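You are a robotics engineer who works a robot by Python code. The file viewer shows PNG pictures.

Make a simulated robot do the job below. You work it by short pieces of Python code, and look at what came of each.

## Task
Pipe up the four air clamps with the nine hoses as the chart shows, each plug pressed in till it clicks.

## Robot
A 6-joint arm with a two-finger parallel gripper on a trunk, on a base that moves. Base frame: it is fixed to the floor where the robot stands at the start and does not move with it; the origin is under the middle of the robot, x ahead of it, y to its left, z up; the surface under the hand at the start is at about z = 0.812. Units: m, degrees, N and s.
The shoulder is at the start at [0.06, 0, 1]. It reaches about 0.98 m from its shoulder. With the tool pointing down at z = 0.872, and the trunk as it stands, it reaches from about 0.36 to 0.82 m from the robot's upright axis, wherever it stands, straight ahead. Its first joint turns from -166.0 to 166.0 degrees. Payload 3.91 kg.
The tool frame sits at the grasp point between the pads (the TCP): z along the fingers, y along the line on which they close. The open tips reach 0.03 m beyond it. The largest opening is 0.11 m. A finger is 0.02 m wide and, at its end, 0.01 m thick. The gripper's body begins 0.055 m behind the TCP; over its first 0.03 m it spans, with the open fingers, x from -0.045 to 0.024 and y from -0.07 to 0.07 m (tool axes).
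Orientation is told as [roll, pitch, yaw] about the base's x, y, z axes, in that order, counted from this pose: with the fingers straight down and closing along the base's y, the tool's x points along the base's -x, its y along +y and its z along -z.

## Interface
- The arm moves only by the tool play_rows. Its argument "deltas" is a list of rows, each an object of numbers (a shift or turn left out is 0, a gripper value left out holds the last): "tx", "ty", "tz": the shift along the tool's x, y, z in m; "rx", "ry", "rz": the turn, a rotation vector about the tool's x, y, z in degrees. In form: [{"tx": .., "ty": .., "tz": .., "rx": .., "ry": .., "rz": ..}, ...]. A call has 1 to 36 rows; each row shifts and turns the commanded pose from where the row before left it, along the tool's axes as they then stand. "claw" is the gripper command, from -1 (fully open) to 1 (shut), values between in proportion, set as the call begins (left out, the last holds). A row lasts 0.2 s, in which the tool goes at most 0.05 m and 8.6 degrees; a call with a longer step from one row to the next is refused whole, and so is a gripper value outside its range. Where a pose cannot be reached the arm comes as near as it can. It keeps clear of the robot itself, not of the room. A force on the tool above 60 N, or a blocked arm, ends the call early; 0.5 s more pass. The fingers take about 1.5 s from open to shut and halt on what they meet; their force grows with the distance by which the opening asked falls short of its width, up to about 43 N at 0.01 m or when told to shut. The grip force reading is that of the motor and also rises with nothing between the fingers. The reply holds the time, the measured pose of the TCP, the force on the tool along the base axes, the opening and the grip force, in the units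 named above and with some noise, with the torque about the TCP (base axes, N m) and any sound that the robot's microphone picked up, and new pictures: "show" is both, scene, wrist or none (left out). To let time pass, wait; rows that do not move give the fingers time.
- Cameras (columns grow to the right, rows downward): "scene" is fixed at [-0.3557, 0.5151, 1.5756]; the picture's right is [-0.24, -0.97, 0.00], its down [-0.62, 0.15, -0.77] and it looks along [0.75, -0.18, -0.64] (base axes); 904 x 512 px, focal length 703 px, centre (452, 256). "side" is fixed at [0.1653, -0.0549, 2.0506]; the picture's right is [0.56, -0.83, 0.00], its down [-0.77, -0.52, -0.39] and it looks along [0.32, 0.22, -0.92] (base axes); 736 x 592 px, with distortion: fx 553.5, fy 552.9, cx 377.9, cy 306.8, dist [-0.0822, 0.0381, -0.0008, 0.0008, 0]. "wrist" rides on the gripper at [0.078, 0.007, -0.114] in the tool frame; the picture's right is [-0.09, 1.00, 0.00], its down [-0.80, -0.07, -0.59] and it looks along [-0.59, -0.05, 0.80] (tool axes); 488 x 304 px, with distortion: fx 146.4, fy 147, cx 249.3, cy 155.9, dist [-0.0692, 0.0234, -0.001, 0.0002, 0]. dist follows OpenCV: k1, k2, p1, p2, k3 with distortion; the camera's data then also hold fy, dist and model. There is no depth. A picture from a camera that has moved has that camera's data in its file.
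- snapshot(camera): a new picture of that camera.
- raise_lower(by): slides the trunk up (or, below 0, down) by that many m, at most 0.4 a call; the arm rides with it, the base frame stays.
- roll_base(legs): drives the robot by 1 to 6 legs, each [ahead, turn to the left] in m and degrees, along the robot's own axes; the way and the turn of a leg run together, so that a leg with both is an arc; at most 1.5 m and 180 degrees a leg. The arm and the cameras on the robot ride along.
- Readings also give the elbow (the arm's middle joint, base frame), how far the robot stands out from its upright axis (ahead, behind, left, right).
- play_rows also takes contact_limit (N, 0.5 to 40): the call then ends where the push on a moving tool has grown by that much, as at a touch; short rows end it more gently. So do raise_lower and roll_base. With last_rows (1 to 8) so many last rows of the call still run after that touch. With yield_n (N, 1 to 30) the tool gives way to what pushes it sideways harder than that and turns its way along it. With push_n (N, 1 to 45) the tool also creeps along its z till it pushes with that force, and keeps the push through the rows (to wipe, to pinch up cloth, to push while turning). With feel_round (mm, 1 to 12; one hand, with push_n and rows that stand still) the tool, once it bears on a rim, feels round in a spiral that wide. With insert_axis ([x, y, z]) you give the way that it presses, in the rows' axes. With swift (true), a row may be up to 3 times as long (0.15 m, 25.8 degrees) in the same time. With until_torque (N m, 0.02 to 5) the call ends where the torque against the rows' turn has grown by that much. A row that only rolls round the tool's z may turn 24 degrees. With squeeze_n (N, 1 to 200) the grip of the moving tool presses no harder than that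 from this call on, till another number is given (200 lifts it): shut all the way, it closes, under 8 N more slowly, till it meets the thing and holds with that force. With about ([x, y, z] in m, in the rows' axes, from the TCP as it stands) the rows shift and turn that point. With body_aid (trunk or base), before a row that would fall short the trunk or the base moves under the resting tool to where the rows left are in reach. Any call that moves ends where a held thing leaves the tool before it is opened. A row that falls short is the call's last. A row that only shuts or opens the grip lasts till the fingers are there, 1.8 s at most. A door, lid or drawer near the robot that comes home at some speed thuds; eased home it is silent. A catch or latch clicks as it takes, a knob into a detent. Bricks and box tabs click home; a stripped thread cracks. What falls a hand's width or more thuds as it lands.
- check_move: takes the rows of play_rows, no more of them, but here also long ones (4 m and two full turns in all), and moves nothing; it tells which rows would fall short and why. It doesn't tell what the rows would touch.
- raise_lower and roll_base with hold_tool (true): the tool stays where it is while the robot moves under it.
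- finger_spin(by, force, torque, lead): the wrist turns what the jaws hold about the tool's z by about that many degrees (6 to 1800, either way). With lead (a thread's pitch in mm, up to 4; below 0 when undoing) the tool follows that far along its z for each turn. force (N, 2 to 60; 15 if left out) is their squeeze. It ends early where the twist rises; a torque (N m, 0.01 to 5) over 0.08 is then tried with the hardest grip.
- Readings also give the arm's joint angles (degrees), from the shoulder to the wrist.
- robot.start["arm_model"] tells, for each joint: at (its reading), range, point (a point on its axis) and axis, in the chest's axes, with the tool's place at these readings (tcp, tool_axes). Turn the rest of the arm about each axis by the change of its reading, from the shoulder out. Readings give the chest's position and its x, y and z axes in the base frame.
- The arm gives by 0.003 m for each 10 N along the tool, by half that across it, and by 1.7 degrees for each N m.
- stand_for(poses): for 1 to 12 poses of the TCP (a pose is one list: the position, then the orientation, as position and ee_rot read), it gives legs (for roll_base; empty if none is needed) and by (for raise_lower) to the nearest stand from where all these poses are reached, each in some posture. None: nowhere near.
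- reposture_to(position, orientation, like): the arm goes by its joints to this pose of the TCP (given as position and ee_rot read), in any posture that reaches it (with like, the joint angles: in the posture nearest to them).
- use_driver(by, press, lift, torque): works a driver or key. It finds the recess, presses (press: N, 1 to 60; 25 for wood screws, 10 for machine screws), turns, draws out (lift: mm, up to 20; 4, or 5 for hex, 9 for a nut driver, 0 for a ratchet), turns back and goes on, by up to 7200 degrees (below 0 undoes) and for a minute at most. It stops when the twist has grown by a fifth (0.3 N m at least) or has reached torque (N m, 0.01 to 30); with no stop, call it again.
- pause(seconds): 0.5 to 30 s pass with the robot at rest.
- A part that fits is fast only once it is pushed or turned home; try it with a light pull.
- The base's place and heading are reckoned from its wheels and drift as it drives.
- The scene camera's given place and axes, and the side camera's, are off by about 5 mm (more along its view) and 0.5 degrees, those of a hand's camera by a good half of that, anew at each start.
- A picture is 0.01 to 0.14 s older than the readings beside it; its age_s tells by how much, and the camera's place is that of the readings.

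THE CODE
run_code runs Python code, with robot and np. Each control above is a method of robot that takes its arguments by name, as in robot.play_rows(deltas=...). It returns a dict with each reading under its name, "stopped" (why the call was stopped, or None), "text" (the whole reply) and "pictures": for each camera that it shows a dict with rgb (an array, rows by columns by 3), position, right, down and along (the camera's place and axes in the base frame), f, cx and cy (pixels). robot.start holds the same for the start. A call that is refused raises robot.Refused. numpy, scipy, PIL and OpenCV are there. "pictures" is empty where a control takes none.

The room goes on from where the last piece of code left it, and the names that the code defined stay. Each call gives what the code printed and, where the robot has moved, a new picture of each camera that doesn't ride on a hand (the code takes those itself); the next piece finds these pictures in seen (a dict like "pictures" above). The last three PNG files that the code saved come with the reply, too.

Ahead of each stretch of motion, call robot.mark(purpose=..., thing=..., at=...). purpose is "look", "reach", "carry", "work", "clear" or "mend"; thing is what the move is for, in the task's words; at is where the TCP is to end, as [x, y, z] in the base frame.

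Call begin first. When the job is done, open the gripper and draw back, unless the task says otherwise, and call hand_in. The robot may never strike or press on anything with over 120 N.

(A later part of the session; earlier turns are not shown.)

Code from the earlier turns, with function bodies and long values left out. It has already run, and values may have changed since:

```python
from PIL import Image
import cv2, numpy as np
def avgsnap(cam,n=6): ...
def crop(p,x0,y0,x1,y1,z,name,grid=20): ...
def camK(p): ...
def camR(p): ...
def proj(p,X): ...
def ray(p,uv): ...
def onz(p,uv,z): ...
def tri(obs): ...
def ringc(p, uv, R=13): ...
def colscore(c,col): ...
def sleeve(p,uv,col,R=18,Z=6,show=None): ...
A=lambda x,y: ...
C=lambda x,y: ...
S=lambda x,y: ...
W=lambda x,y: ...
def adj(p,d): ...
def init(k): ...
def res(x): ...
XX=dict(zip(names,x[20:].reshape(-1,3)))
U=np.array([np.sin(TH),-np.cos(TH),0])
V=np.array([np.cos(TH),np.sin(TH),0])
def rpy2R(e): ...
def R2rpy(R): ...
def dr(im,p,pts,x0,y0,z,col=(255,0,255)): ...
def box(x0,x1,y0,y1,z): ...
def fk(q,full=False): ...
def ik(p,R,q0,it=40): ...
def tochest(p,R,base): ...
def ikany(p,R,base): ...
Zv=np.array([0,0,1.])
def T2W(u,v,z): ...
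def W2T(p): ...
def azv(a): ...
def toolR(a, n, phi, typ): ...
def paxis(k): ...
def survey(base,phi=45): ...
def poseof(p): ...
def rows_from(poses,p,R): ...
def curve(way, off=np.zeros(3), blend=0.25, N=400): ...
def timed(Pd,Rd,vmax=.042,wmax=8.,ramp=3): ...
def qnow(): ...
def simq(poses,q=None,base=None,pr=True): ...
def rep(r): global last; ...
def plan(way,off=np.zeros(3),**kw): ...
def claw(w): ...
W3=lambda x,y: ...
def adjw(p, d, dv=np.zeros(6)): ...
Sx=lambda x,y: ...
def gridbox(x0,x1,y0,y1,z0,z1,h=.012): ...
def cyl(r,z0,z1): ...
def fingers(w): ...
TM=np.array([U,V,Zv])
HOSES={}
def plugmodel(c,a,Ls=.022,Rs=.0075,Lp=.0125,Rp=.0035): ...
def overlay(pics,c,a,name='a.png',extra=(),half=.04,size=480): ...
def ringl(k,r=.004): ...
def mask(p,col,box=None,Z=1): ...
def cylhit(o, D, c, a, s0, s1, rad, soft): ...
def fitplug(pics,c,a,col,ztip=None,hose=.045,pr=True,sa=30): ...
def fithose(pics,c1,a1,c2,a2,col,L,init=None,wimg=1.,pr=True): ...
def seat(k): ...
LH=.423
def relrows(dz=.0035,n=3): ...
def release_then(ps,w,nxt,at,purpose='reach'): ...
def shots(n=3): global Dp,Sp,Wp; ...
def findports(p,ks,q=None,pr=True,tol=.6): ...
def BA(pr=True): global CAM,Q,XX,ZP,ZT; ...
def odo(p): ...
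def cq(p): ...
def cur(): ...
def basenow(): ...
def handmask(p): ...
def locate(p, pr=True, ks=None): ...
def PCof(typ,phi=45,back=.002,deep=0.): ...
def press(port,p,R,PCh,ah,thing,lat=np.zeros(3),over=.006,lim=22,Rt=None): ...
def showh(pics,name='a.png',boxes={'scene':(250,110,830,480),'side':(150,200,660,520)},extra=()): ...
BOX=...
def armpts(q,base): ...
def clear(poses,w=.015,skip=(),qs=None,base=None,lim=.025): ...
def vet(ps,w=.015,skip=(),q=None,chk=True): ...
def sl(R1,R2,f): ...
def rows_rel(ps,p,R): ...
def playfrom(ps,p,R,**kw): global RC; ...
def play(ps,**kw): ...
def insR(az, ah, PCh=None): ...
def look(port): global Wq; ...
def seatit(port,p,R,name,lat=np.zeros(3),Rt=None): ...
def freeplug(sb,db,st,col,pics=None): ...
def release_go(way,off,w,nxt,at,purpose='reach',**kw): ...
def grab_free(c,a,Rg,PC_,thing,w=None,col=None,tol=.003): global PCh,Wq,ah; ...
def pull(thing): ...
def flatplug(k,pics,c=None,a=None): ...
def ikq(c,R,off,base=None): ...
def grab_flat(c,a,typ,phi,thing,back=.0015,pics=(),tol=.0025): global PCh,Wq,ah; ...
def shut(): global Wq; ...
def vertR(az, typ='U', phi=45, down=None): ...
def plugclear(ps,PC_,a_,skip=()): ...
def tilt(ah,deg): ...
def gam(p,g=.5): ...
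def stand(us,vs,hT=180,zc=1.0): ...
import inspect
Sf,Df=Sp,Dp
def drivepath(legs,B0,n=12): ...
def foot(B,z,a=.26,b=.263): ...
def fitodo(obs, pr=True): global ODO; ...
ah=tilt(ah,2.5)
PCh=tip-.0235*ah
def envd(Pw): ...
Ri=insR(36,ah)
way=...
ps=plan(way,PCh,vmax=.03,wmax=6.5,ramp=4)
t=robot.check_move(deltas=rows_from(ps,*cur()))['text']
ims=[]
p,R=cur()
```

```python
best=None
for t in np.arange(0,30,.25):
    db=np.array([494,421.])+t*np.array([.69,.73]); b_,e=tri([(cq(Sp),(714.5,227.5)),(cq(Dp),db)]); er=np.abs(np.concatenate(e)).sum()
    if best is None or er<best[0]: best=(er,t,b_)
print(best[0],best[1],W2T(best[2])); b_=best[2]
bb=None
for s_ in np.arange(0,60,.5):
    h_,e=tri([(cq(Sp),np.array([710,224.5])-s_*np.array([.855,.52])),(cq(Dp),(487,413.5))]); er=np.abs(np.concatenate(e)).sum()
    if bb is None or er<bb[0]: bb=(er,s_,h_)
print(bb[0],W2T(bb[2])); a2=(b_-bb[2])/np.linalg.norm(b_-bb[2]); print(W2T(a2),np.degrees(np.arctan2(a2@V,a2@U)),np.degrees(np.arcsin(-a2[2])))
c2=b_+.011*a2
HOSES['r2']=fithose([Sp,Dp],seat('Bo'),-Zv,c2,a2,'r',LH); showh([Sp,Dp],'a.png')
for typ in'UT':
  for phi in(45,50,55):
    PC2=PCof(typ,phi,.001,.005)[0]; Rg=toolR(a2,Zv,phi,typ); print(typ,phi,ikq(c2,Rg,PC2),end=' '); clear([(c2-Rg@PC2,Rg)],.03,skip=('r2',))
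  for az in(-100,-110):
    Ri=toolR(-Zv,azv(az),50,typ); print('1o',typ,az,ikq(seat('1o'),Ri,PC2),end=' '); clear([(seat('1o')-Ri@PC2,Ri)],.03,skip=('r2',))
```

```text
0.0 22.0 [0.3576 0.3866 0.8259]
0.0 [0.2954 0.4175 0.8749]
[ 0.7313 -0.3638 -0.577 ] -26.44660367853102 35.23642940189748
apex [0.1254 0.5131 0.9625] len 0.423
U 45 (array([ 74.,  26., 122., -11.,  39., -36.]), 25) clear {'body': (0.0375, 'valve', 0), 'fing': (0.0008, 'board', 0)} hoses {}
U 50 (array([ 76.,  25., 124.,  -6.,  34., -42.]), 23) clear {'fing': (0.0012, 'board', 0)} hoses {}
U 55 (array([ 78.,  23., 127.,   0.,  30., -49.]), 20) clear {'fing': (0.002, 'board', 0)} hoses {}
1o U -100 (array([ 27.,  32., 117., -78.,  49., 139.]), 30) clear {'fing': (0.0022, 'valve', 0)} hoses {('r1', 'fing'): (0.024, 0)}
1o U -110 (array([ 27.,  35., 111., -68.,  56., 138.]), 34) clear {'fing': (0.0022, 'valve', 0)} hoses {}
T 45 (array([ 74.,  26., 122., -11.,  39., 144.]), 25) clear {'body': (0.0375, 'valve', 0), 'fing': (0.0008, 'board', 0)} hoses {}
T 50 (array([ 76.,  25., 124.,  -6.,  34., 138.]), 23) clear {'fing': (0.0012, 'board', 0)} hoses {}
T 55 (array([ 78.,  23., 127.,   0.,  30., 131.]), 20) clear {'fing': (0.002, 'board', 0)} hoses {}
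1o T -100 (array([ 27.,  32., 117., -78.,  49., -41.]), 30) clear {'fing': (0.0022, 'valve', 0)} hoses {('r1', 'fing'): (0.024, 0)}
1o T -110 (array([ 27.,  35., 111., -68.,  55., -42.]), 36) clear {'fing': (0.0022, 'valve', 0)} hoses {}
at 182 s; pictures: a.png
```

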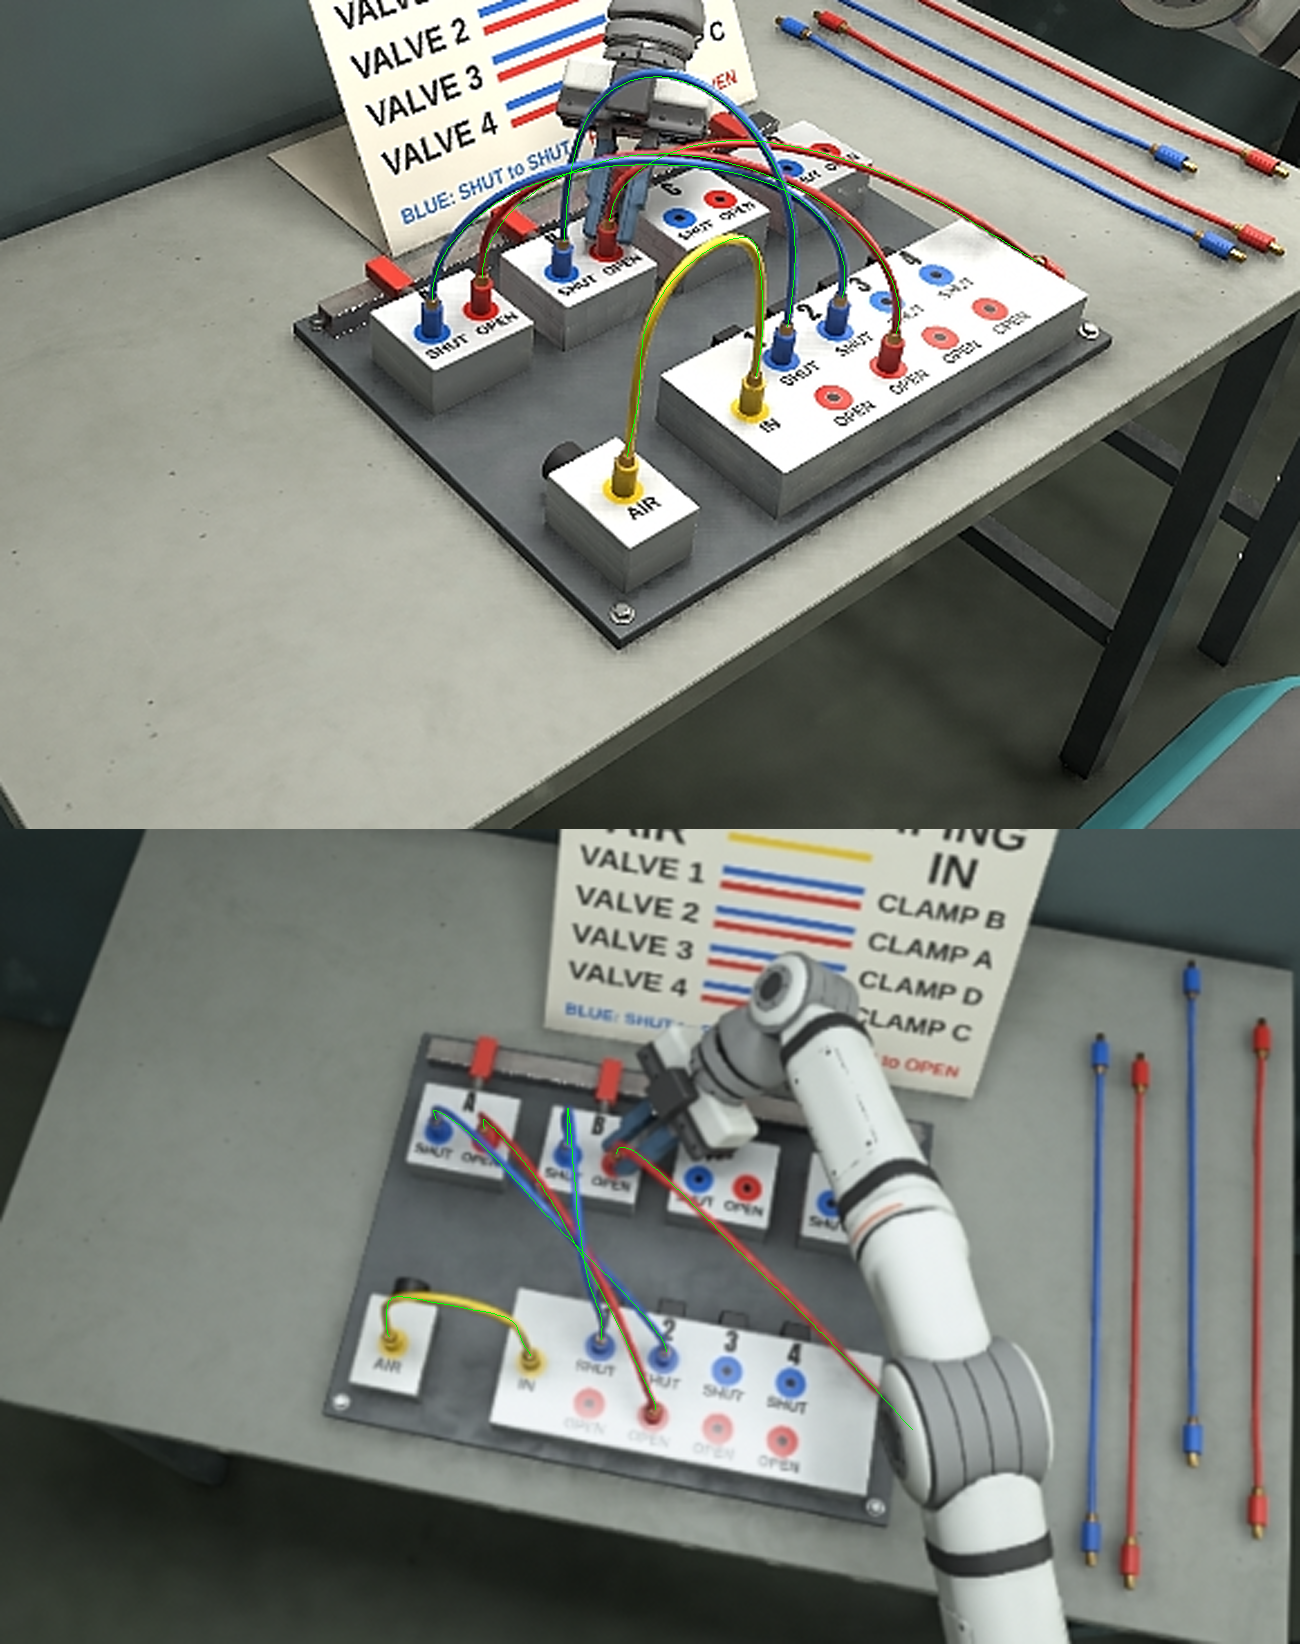

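```python
def plugenv(ps,PC_,a_):
    d=[envd(p_+R_@PC_+np.outer([-.011,0,.011,.022],R_@a_)) for p_,R_ in ps]; i=int(np.argmin([x[0] for x in d[2:-2]]))+2
    print('  plug to room',round(d[i][0]-.006,3),d[i][1],'row',i, '| chart',[round(x[0]-.006,3) for x in d if x[1]=='chart'])
PC2=PCof('U',50,.001,.0045)[0]; Rg=toolR(a2,Zv,50,'U')
p,R=cur(); c0=p+R@PC2
way=[(c0+.04*azv(36)+.035*Zv,R),(T2W(.21,.575,.98),sl(R,Rg,.35)),(T2W(.345,.43,.95),sl(R,Rg,.9)),(c2-.045*Rg[:,2],Rg)]
ps=plan(way,PC2); qs=vet(ps,.027)
```

```text
n 15 q end [ 75.  20. 122.  -5.  41. -42.] min [  71.   17.   44.   -5.   41. -114.] max [ 78.  65. 122.  43.  88. -42.] step [2. 7. 9. 6. 5. 9.] margin 25 err 0.0
clear {'fing': (0.0113, 'B', 0)} hoses {('r2', 'fing'): (0.009, 0)}
every row is in reach
at 182 s; pictures: scene, side
```

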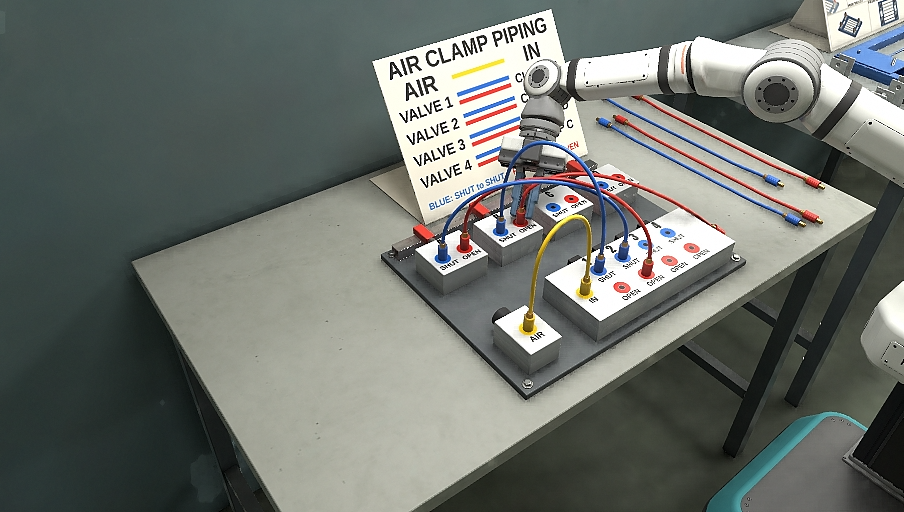

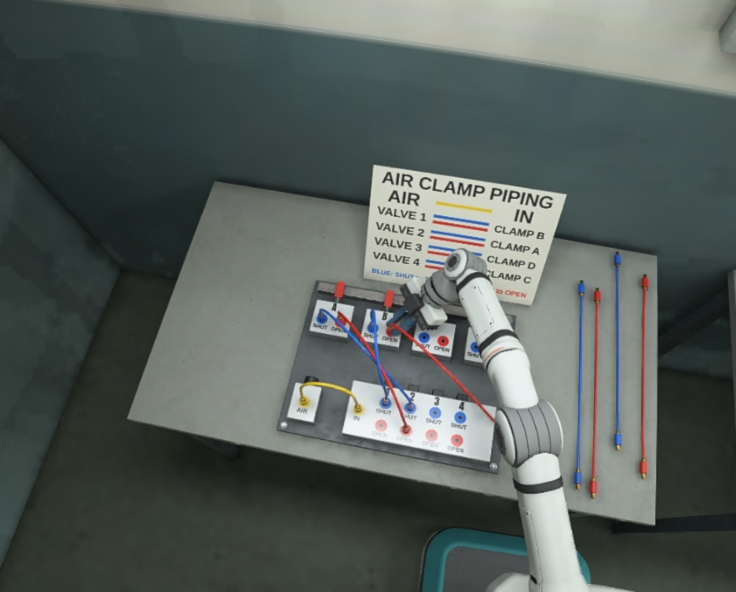

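```python
release_go(way,PC2,.027,'red hose from clamp B, free plug',c2-Rg@PC2)
shots(); Wq,p,R=locate(Wp)
c2n,a2n=fitplug([Wq],c2,a2,'r',ztip=.8008); overlay([Sp,Dp,Wq],c2n,a2n); crop(Wp,0,0,488,304,3,'b.png')
```

```text
stop: None | t 186.7 | tcp(T) [0.3582 0.3866 0.8907] rpy [ 0.1  4.6 86.4] | F [-0.1, 1.6, -0.4] | w 0.0267 0.0 | q [ 75.3  19.8 122.1  -5.1  41.4 -42.6] zc 1.0002
   ["joints allow a turn about the tool's z of: [210.0, -130.0]"]
no rings
plug [0.3647 0.3839 0.8163] az -29.0 down 35.2 lowest 0.8009 cost 5.4
at 187 s; pictures: scene, side, a.png, b.png
```

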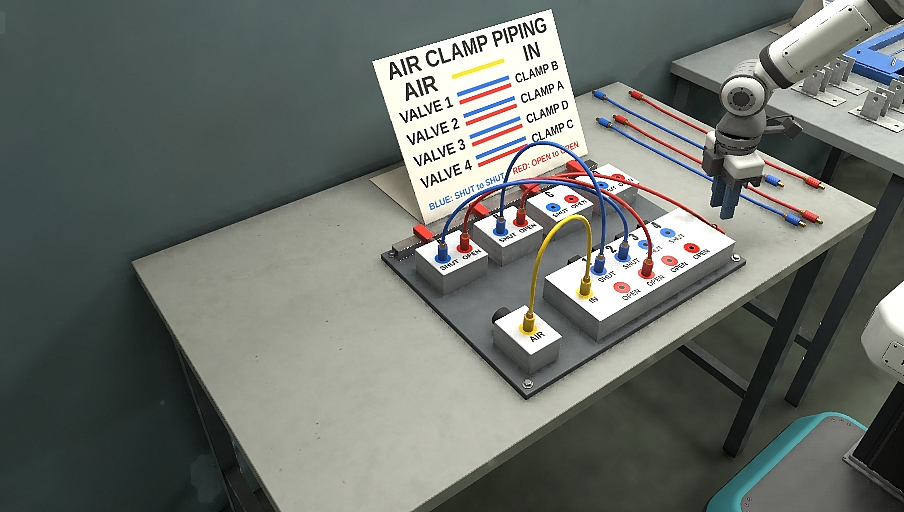

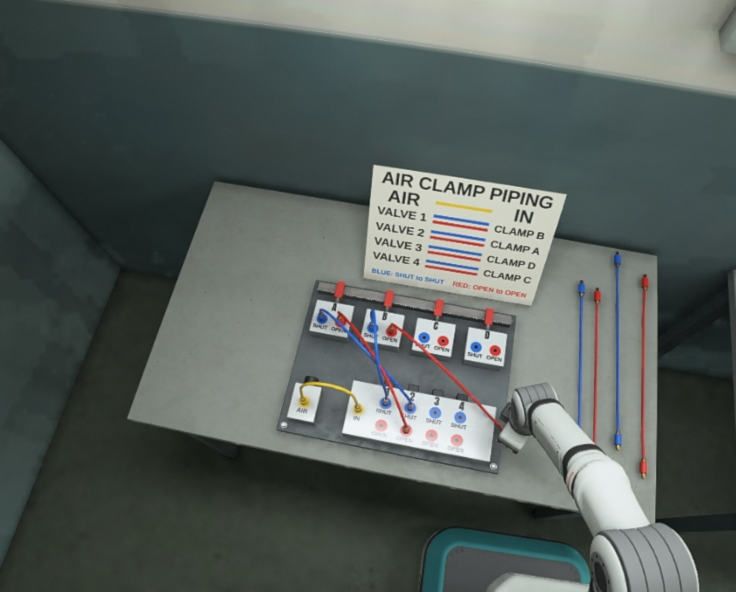

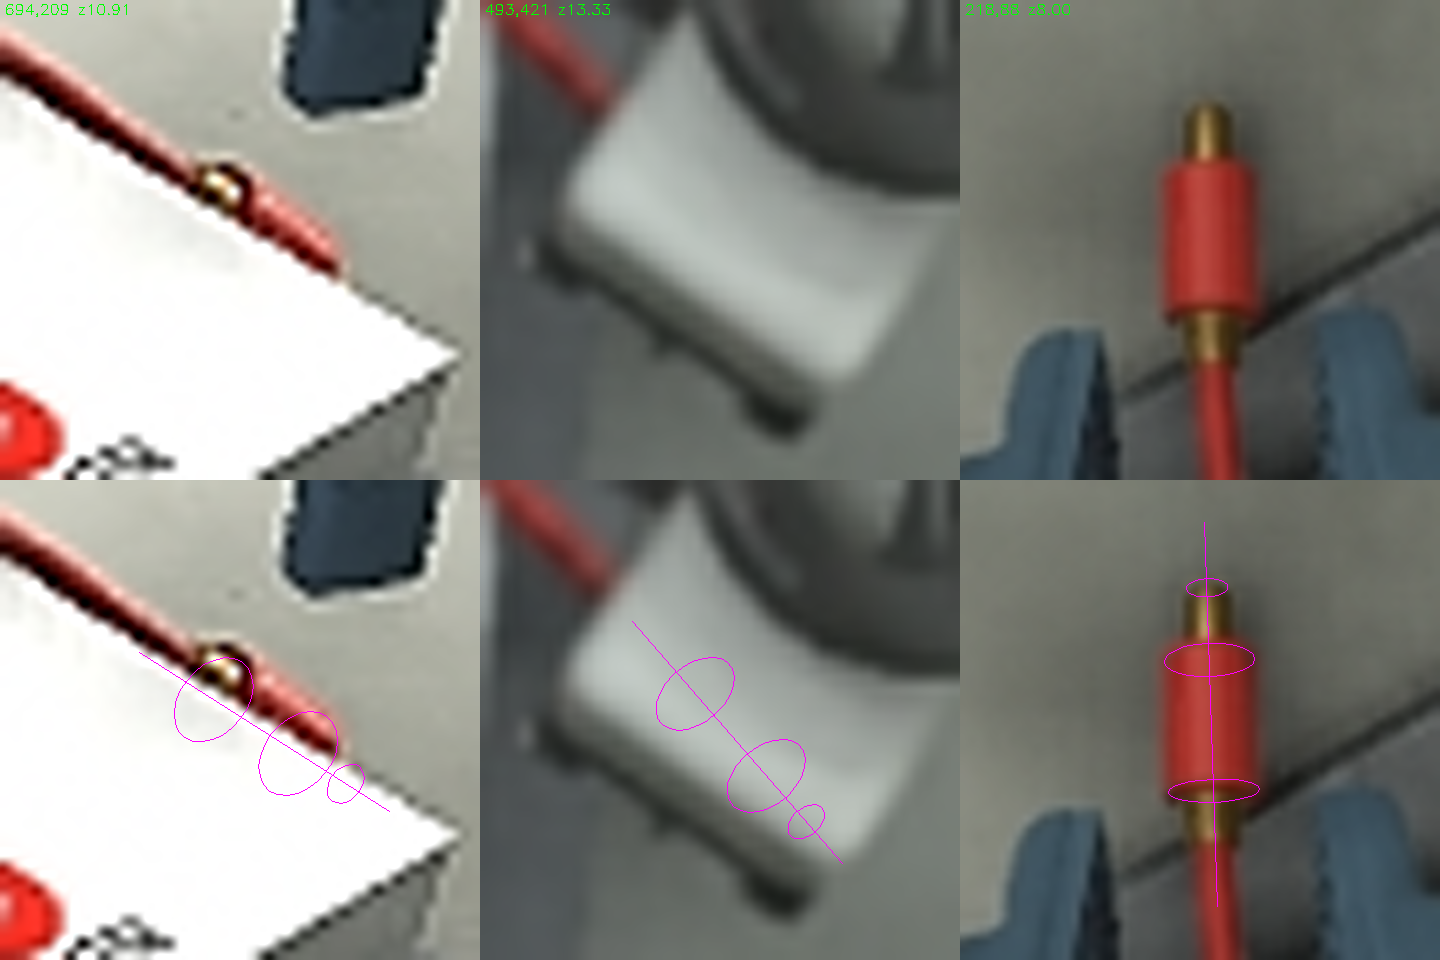

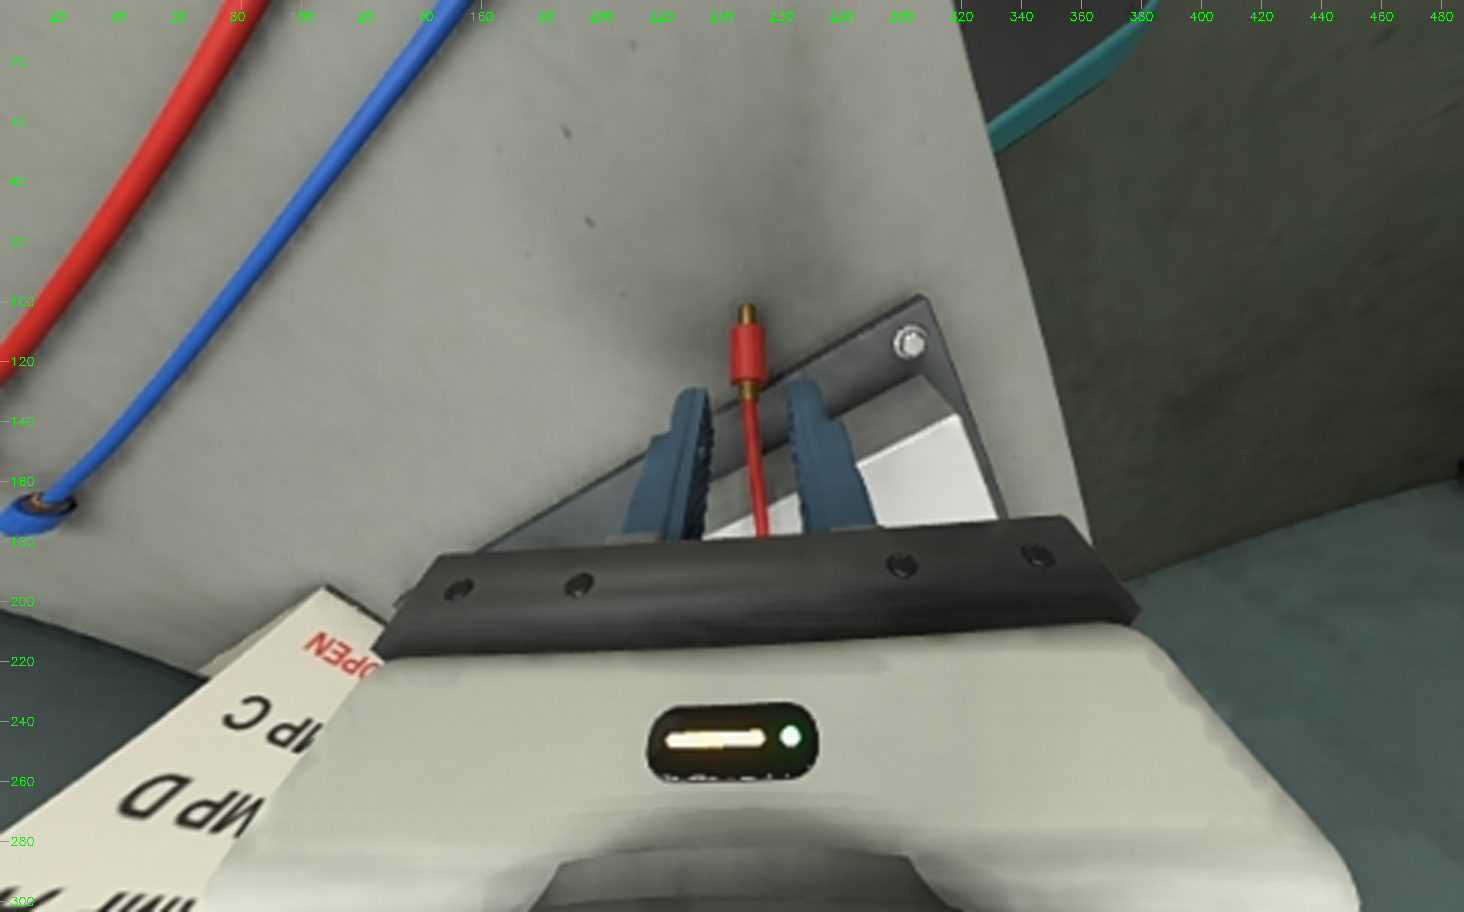

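```python
def boxocc(o,D,dist):
    o=TM@o; Dt=D@TM.T; hit=np.zeros(len(D),bool)
    for k,b in BOX.items():
        if k in('table',): continue
        lo,hi=np.array(b[0::2])-.001,np.array(b[1::2])+.001
        t1=(lo-o)/Dt; t2=(hi-o)/Dt; tn=np.minimum(t1,t2).max(1); tf=np.maximum(t1,t2).min(1); hit|=(tn<tf)&(tn>0)&(tn<dist-.015)
    return hit
src=inspect.getsource(fitplug).replace("        data.append(","        else: ok=~boxocc(q['position'],D,np.linalg.norm(c-q['position']))\n        data.append(")
exec(src); FITSRC=src
c2n,a2n=fitplug([Sp,Wq],c2,a2,'r'); overlay([Sp,Dp,Wq],c2n,a2n)
c3,a3=fitplug([Wq],c2,a2,'r')
for phi in(45,50,55):
    PC2=PCof('U',phi,.001,.0045)[0]; Rg=toolR(a2n,Zv,phi,'U'); clear([(c2n-Rg@PC2,Rg)],.027,skip=('r2',))
```

```text
plug [0.3647 0.3838 0.8174] az -28.8 down 38.0 lowest 0.8012 cost 6.8
plug [0.368  0.3818 0.828 ] az -28.7 down 34.1 lowest 0.8129 cost 2.6
clear {'body': (0.0377, 'valve', 0), 'fing': (-0.0001, 'board', 0)} hoses {}
clear {'fing': (-0.0001, 'board', 0)} hoses {}
clear {'fing': (0.0008, 'board', 0)} hoses {}
at 187 s; pictures: a.png
```

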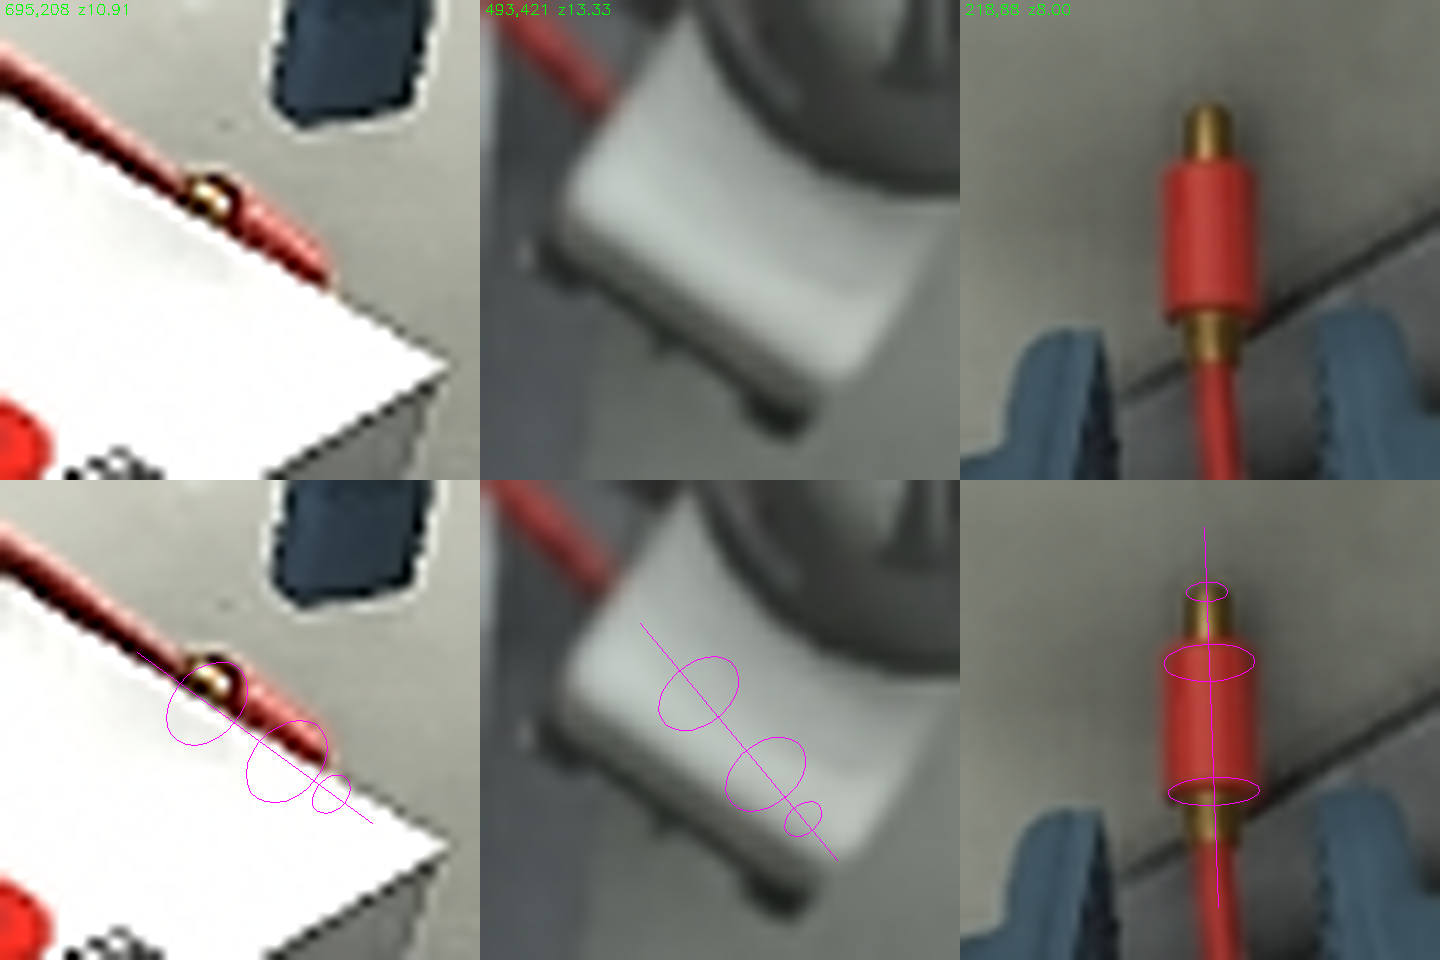

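```python
c2,a2=c2n+.0004*Zv,a2n
PC2=PCof('U',50,.0005,.004)[0]; Rg=toolR(a2,Zv,50,'U')
print(grab_free(c2,a2,Rg,PC2,'red hose from clamp B, free plug',w=.0235)); print(PCh,ah)
```

```text
clear {'fing': (0.0012, 'board', 4)} hoses {('r2', 'fing'): (0.008, 3)}
stop: None | t 188.1 | tcp(T) [0.3622 0.3846 0.8442] rpy [-0.3  2.  84. ] | F [0.2, 0.0, 0.1] | w 0.0238 0.0 | q [ 76.5  24.2 125.2  -3.   31.9 -42.9] zc 1.0002
   ["joints allow a turn about the tool's z of: [210.0, -130.0]"]
no rings
plug off: along -0.6 out -0.3 side -0.4
stop: None | t 188.6 | tcp(T) [0.3623 0.3847 0.844 ] rpy [-0.3  2.  84. ] | F [-0.3, 0.0, -1.3] | w 0.0146 43.9 | q [ 76.5  24.2 125.1  -3.   31.8 -42.9] zc 1.0001
   ['mean force: [0.17, 0.01, 0.27]', "joints allow a turn about the tool's z of: [210.0, -130.0]"]
no rings
True
[ 0.0016 -0.      0.0265] [0.7656 0.     0.6434]
at 189 s; pictures: scene, side, a.png, b.png
```

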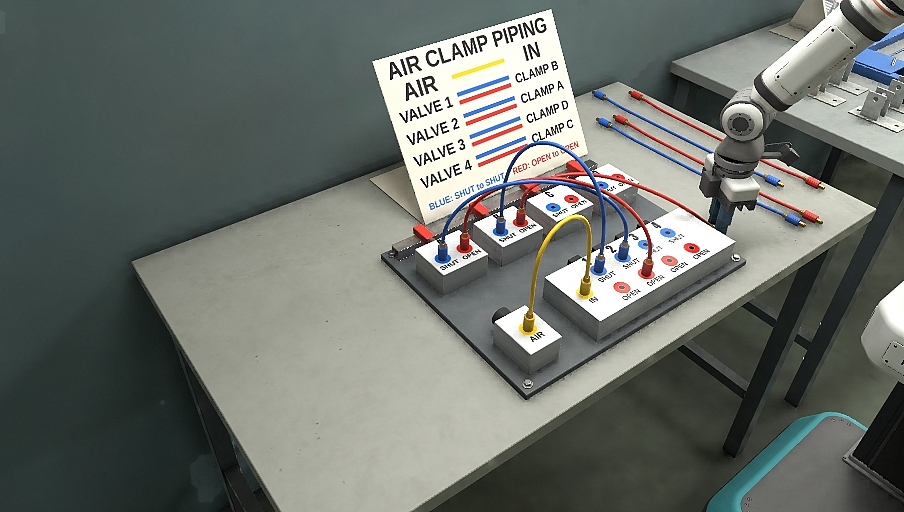

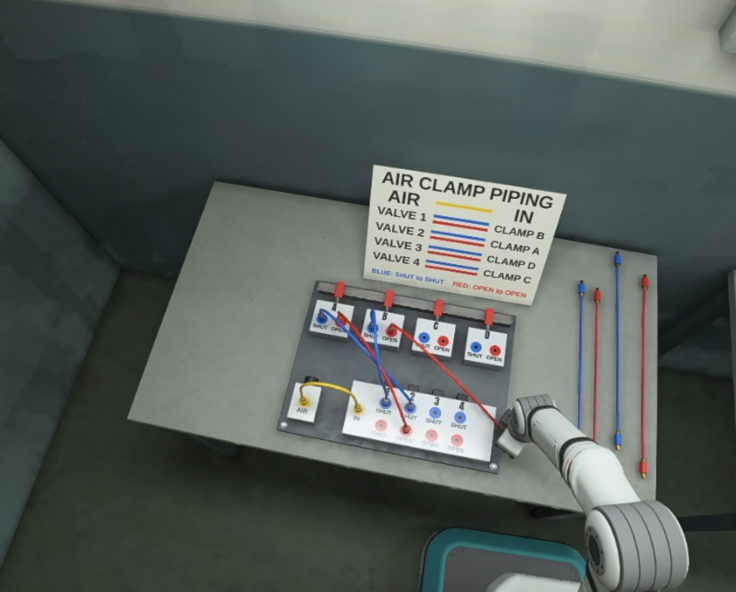

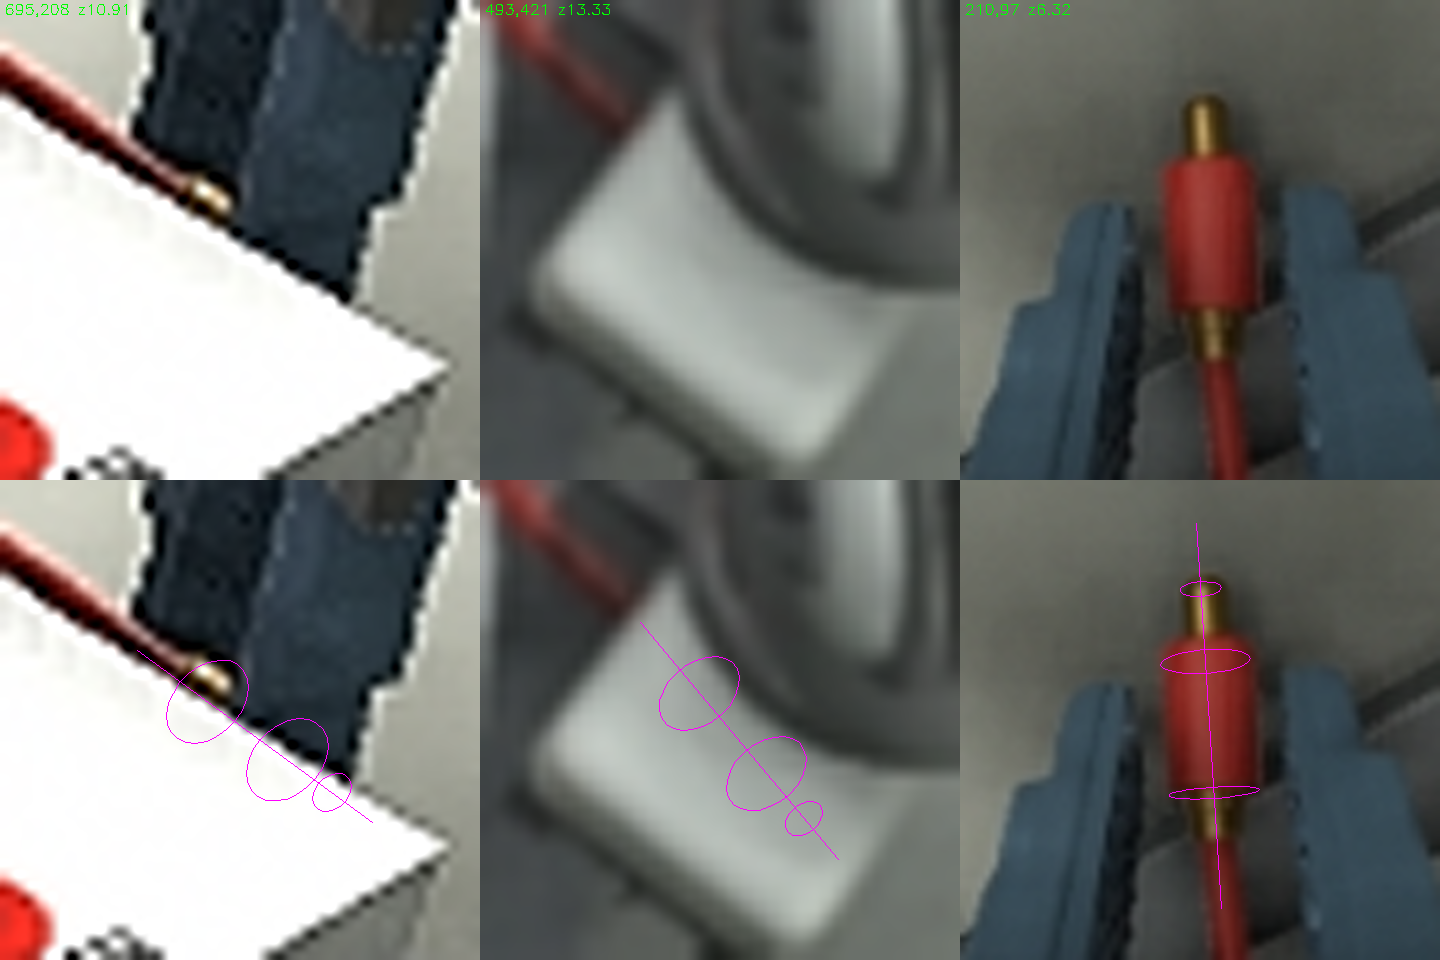

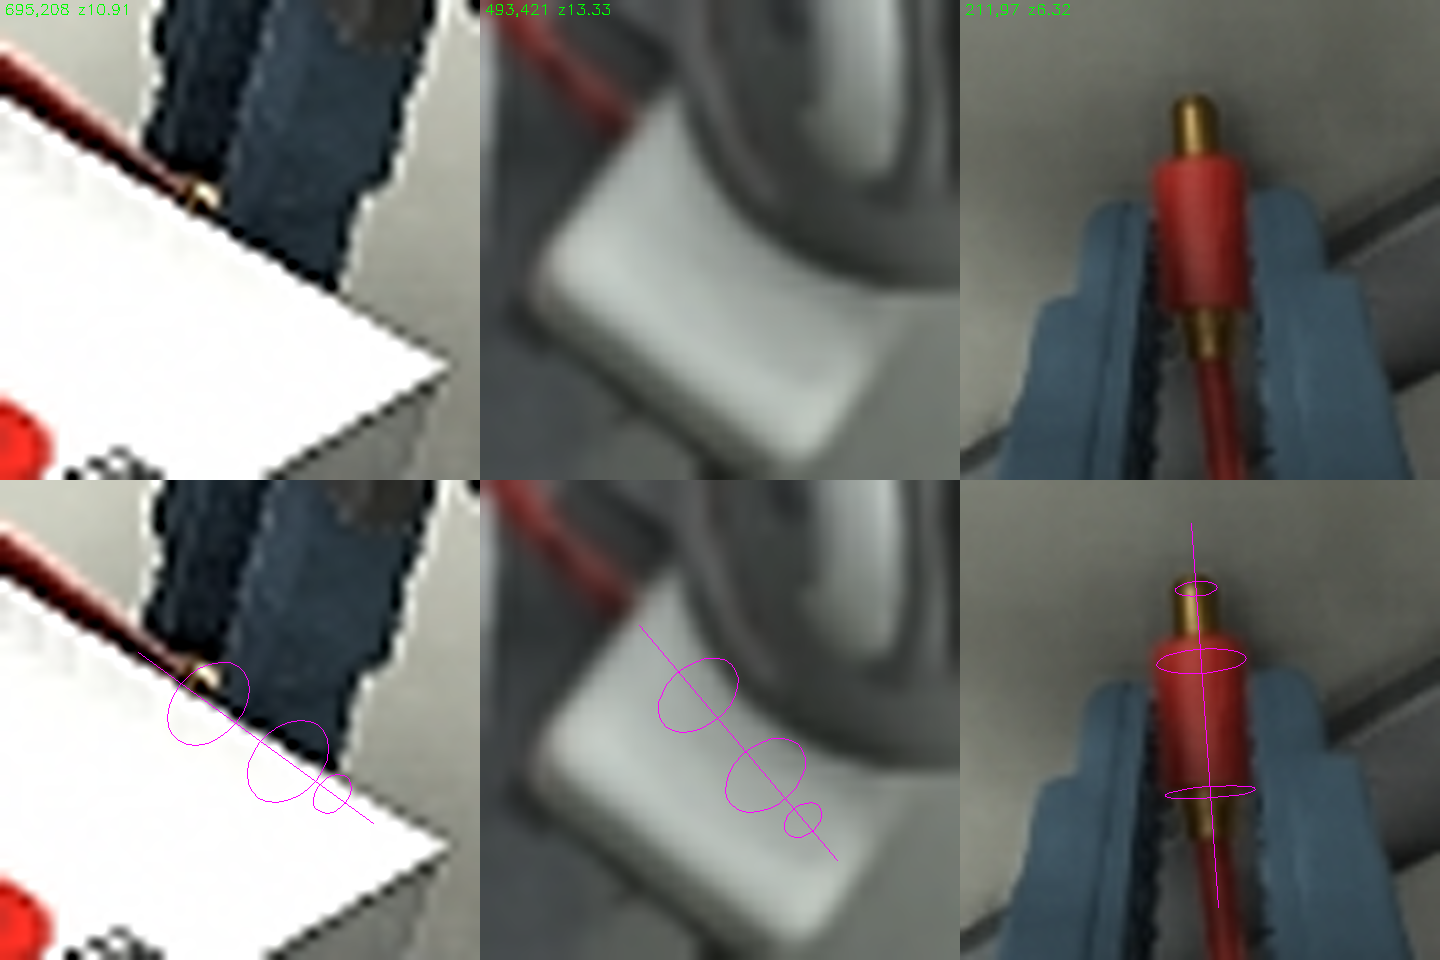

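```python
p,R=cur(); Ri=insR(-102,ah); s1=seat('1o'); n=azv(-102)
way=[(T2W(.345,.37,.95),vertR(-38,'U',50,40)),(T2W(.22,.325,1.05),vertR(-65,'U',50,50)),(T2W(.10,.305,1.03),vertR(-92,'U',50,70)),(s1+.018*n+.065*Zv,Ri),(s1+.024*Zv,Ri)]
ps=plan(way,PCh,vmax=.03,wmax=6.5); qs=vet(ps,skip=('r2',)); plugclear(ps,PCh,ah,('r2',)); plugenv(ps,PCh,ah); print(np.round(qs).astype(int))
```

```text
n 23 q end [ 27.  30. 116. -73.  51. 135.] min [ 25.  -1. 115. -73.  32. -42.] max [ 76.  30. 125.   1.  54. 135.] step [ 5.  5.  1. 10.  4. 14.] margin 22 err 0.0
clear {'fing': (0.0076, 'board', 0)} hoses {}
every row is in reach
  plug to room 0.029 valve row 20 | chart []
[[ 76  23 125  -3  32 -42]
 [ 76  21 125  -2  35 -41]
 [ 76  18 125  -2  38 -40]
 [ 75  14 124  -1  42 -38]
 [ 75  11 123   0  46 -36]
 [ 73   8 122   0  50 -32]
 [ 71   6 121   1  51 -25]
 [ 67   4 120   1  52 -17]
 [ 64   2 119   0  53  -8]
 [ 60   1 118  -1  54   1]
 [ 56   0 117  -2  54  10]
 [ 52  -1 117  -6  52  22]
 [ 47   0 117 -12  50  36]
 [ 42   1 117 -18  48  50]
 [ 38   3 116 -25  48  64]
 [ 33   6 115 -33  49  78]
 [ 30  10 115 -41  49  91]
 [ 28  14 116 -51  49 105]
 [ 26  19 116 -60  51 117]
 [ 25  24 116 -66  53 127]
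 [ 26  27 116 -70  53 132]
 [ 26  29 116 -72  52 134]
 [ 27  30 116 -73  51 135]]
at 189 s; pictures: scene, side
```

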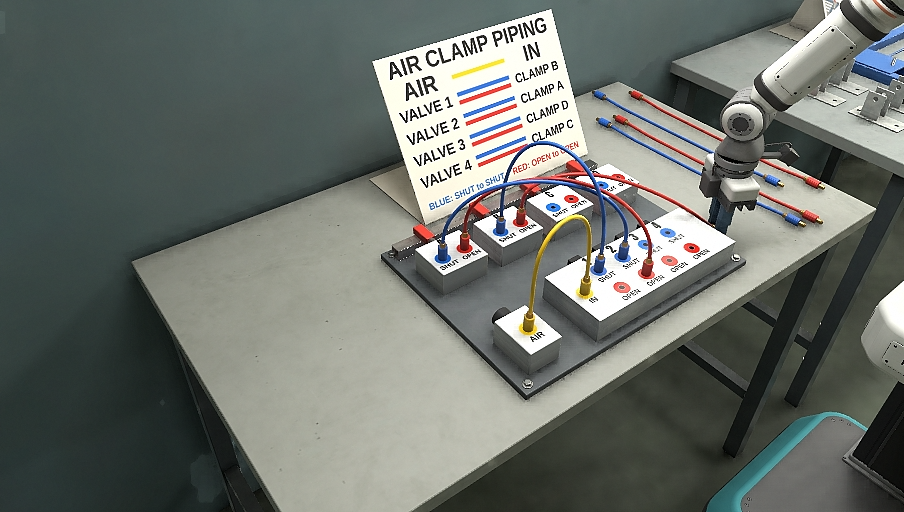

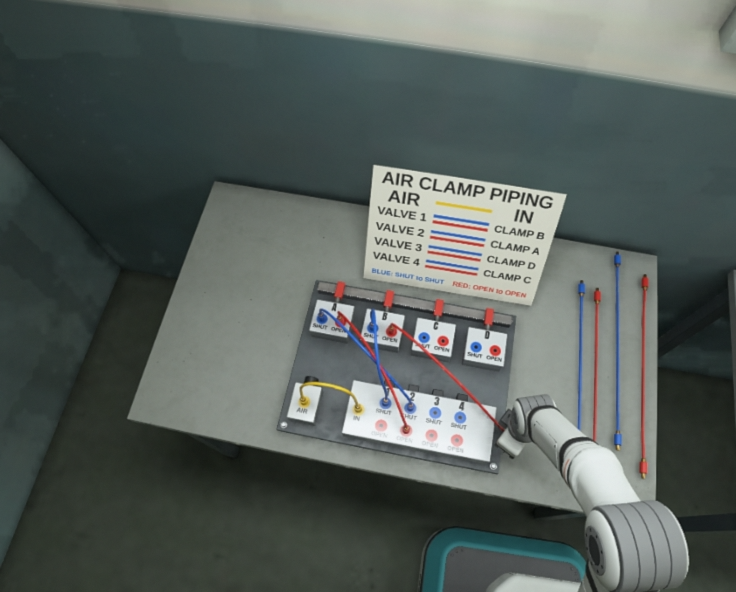

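```python
robot.mark(purpose='carry',thing='red hose from clamp B to valve 1 OPEN',at=[float(x) for x in ps[-1][0]])
play(ps); p,R=look('1o')
```

```text
stop: stopped in row 16: the held thing left the tool; the commanded pose is now the measured one | t 192.1 | tcp(T) [0.1633 0.3116 1.0672] rpy [ -1.7 -19.2  36.5] | F [-1.1, 0.2, 0.2] | w 0.0 33.2 | q [ 43.9   1.3 116.2 -16.3  48.6  44.3] zc 1.0007
   ["joints allow a turn about the tool's z of: [120.0, -210.0]", 'heard: thud', 'stopped in row 16: the held thing left the tool; the commanded pose is now the measured one']
rings ['Ds', 'Do', '3s', '4s', '1o', '3o', '4o'] d(T) mm [3.8 1.2 0.6] deg [-0.02 -0.01 -0.18] res 0.14
plug-seat [ 0.0904 -0.0332  0.174 ] axis [ 0.1376 -0.4933 -0.8589]
at 192 s; pictures: scene, side, a.png, b.png
```

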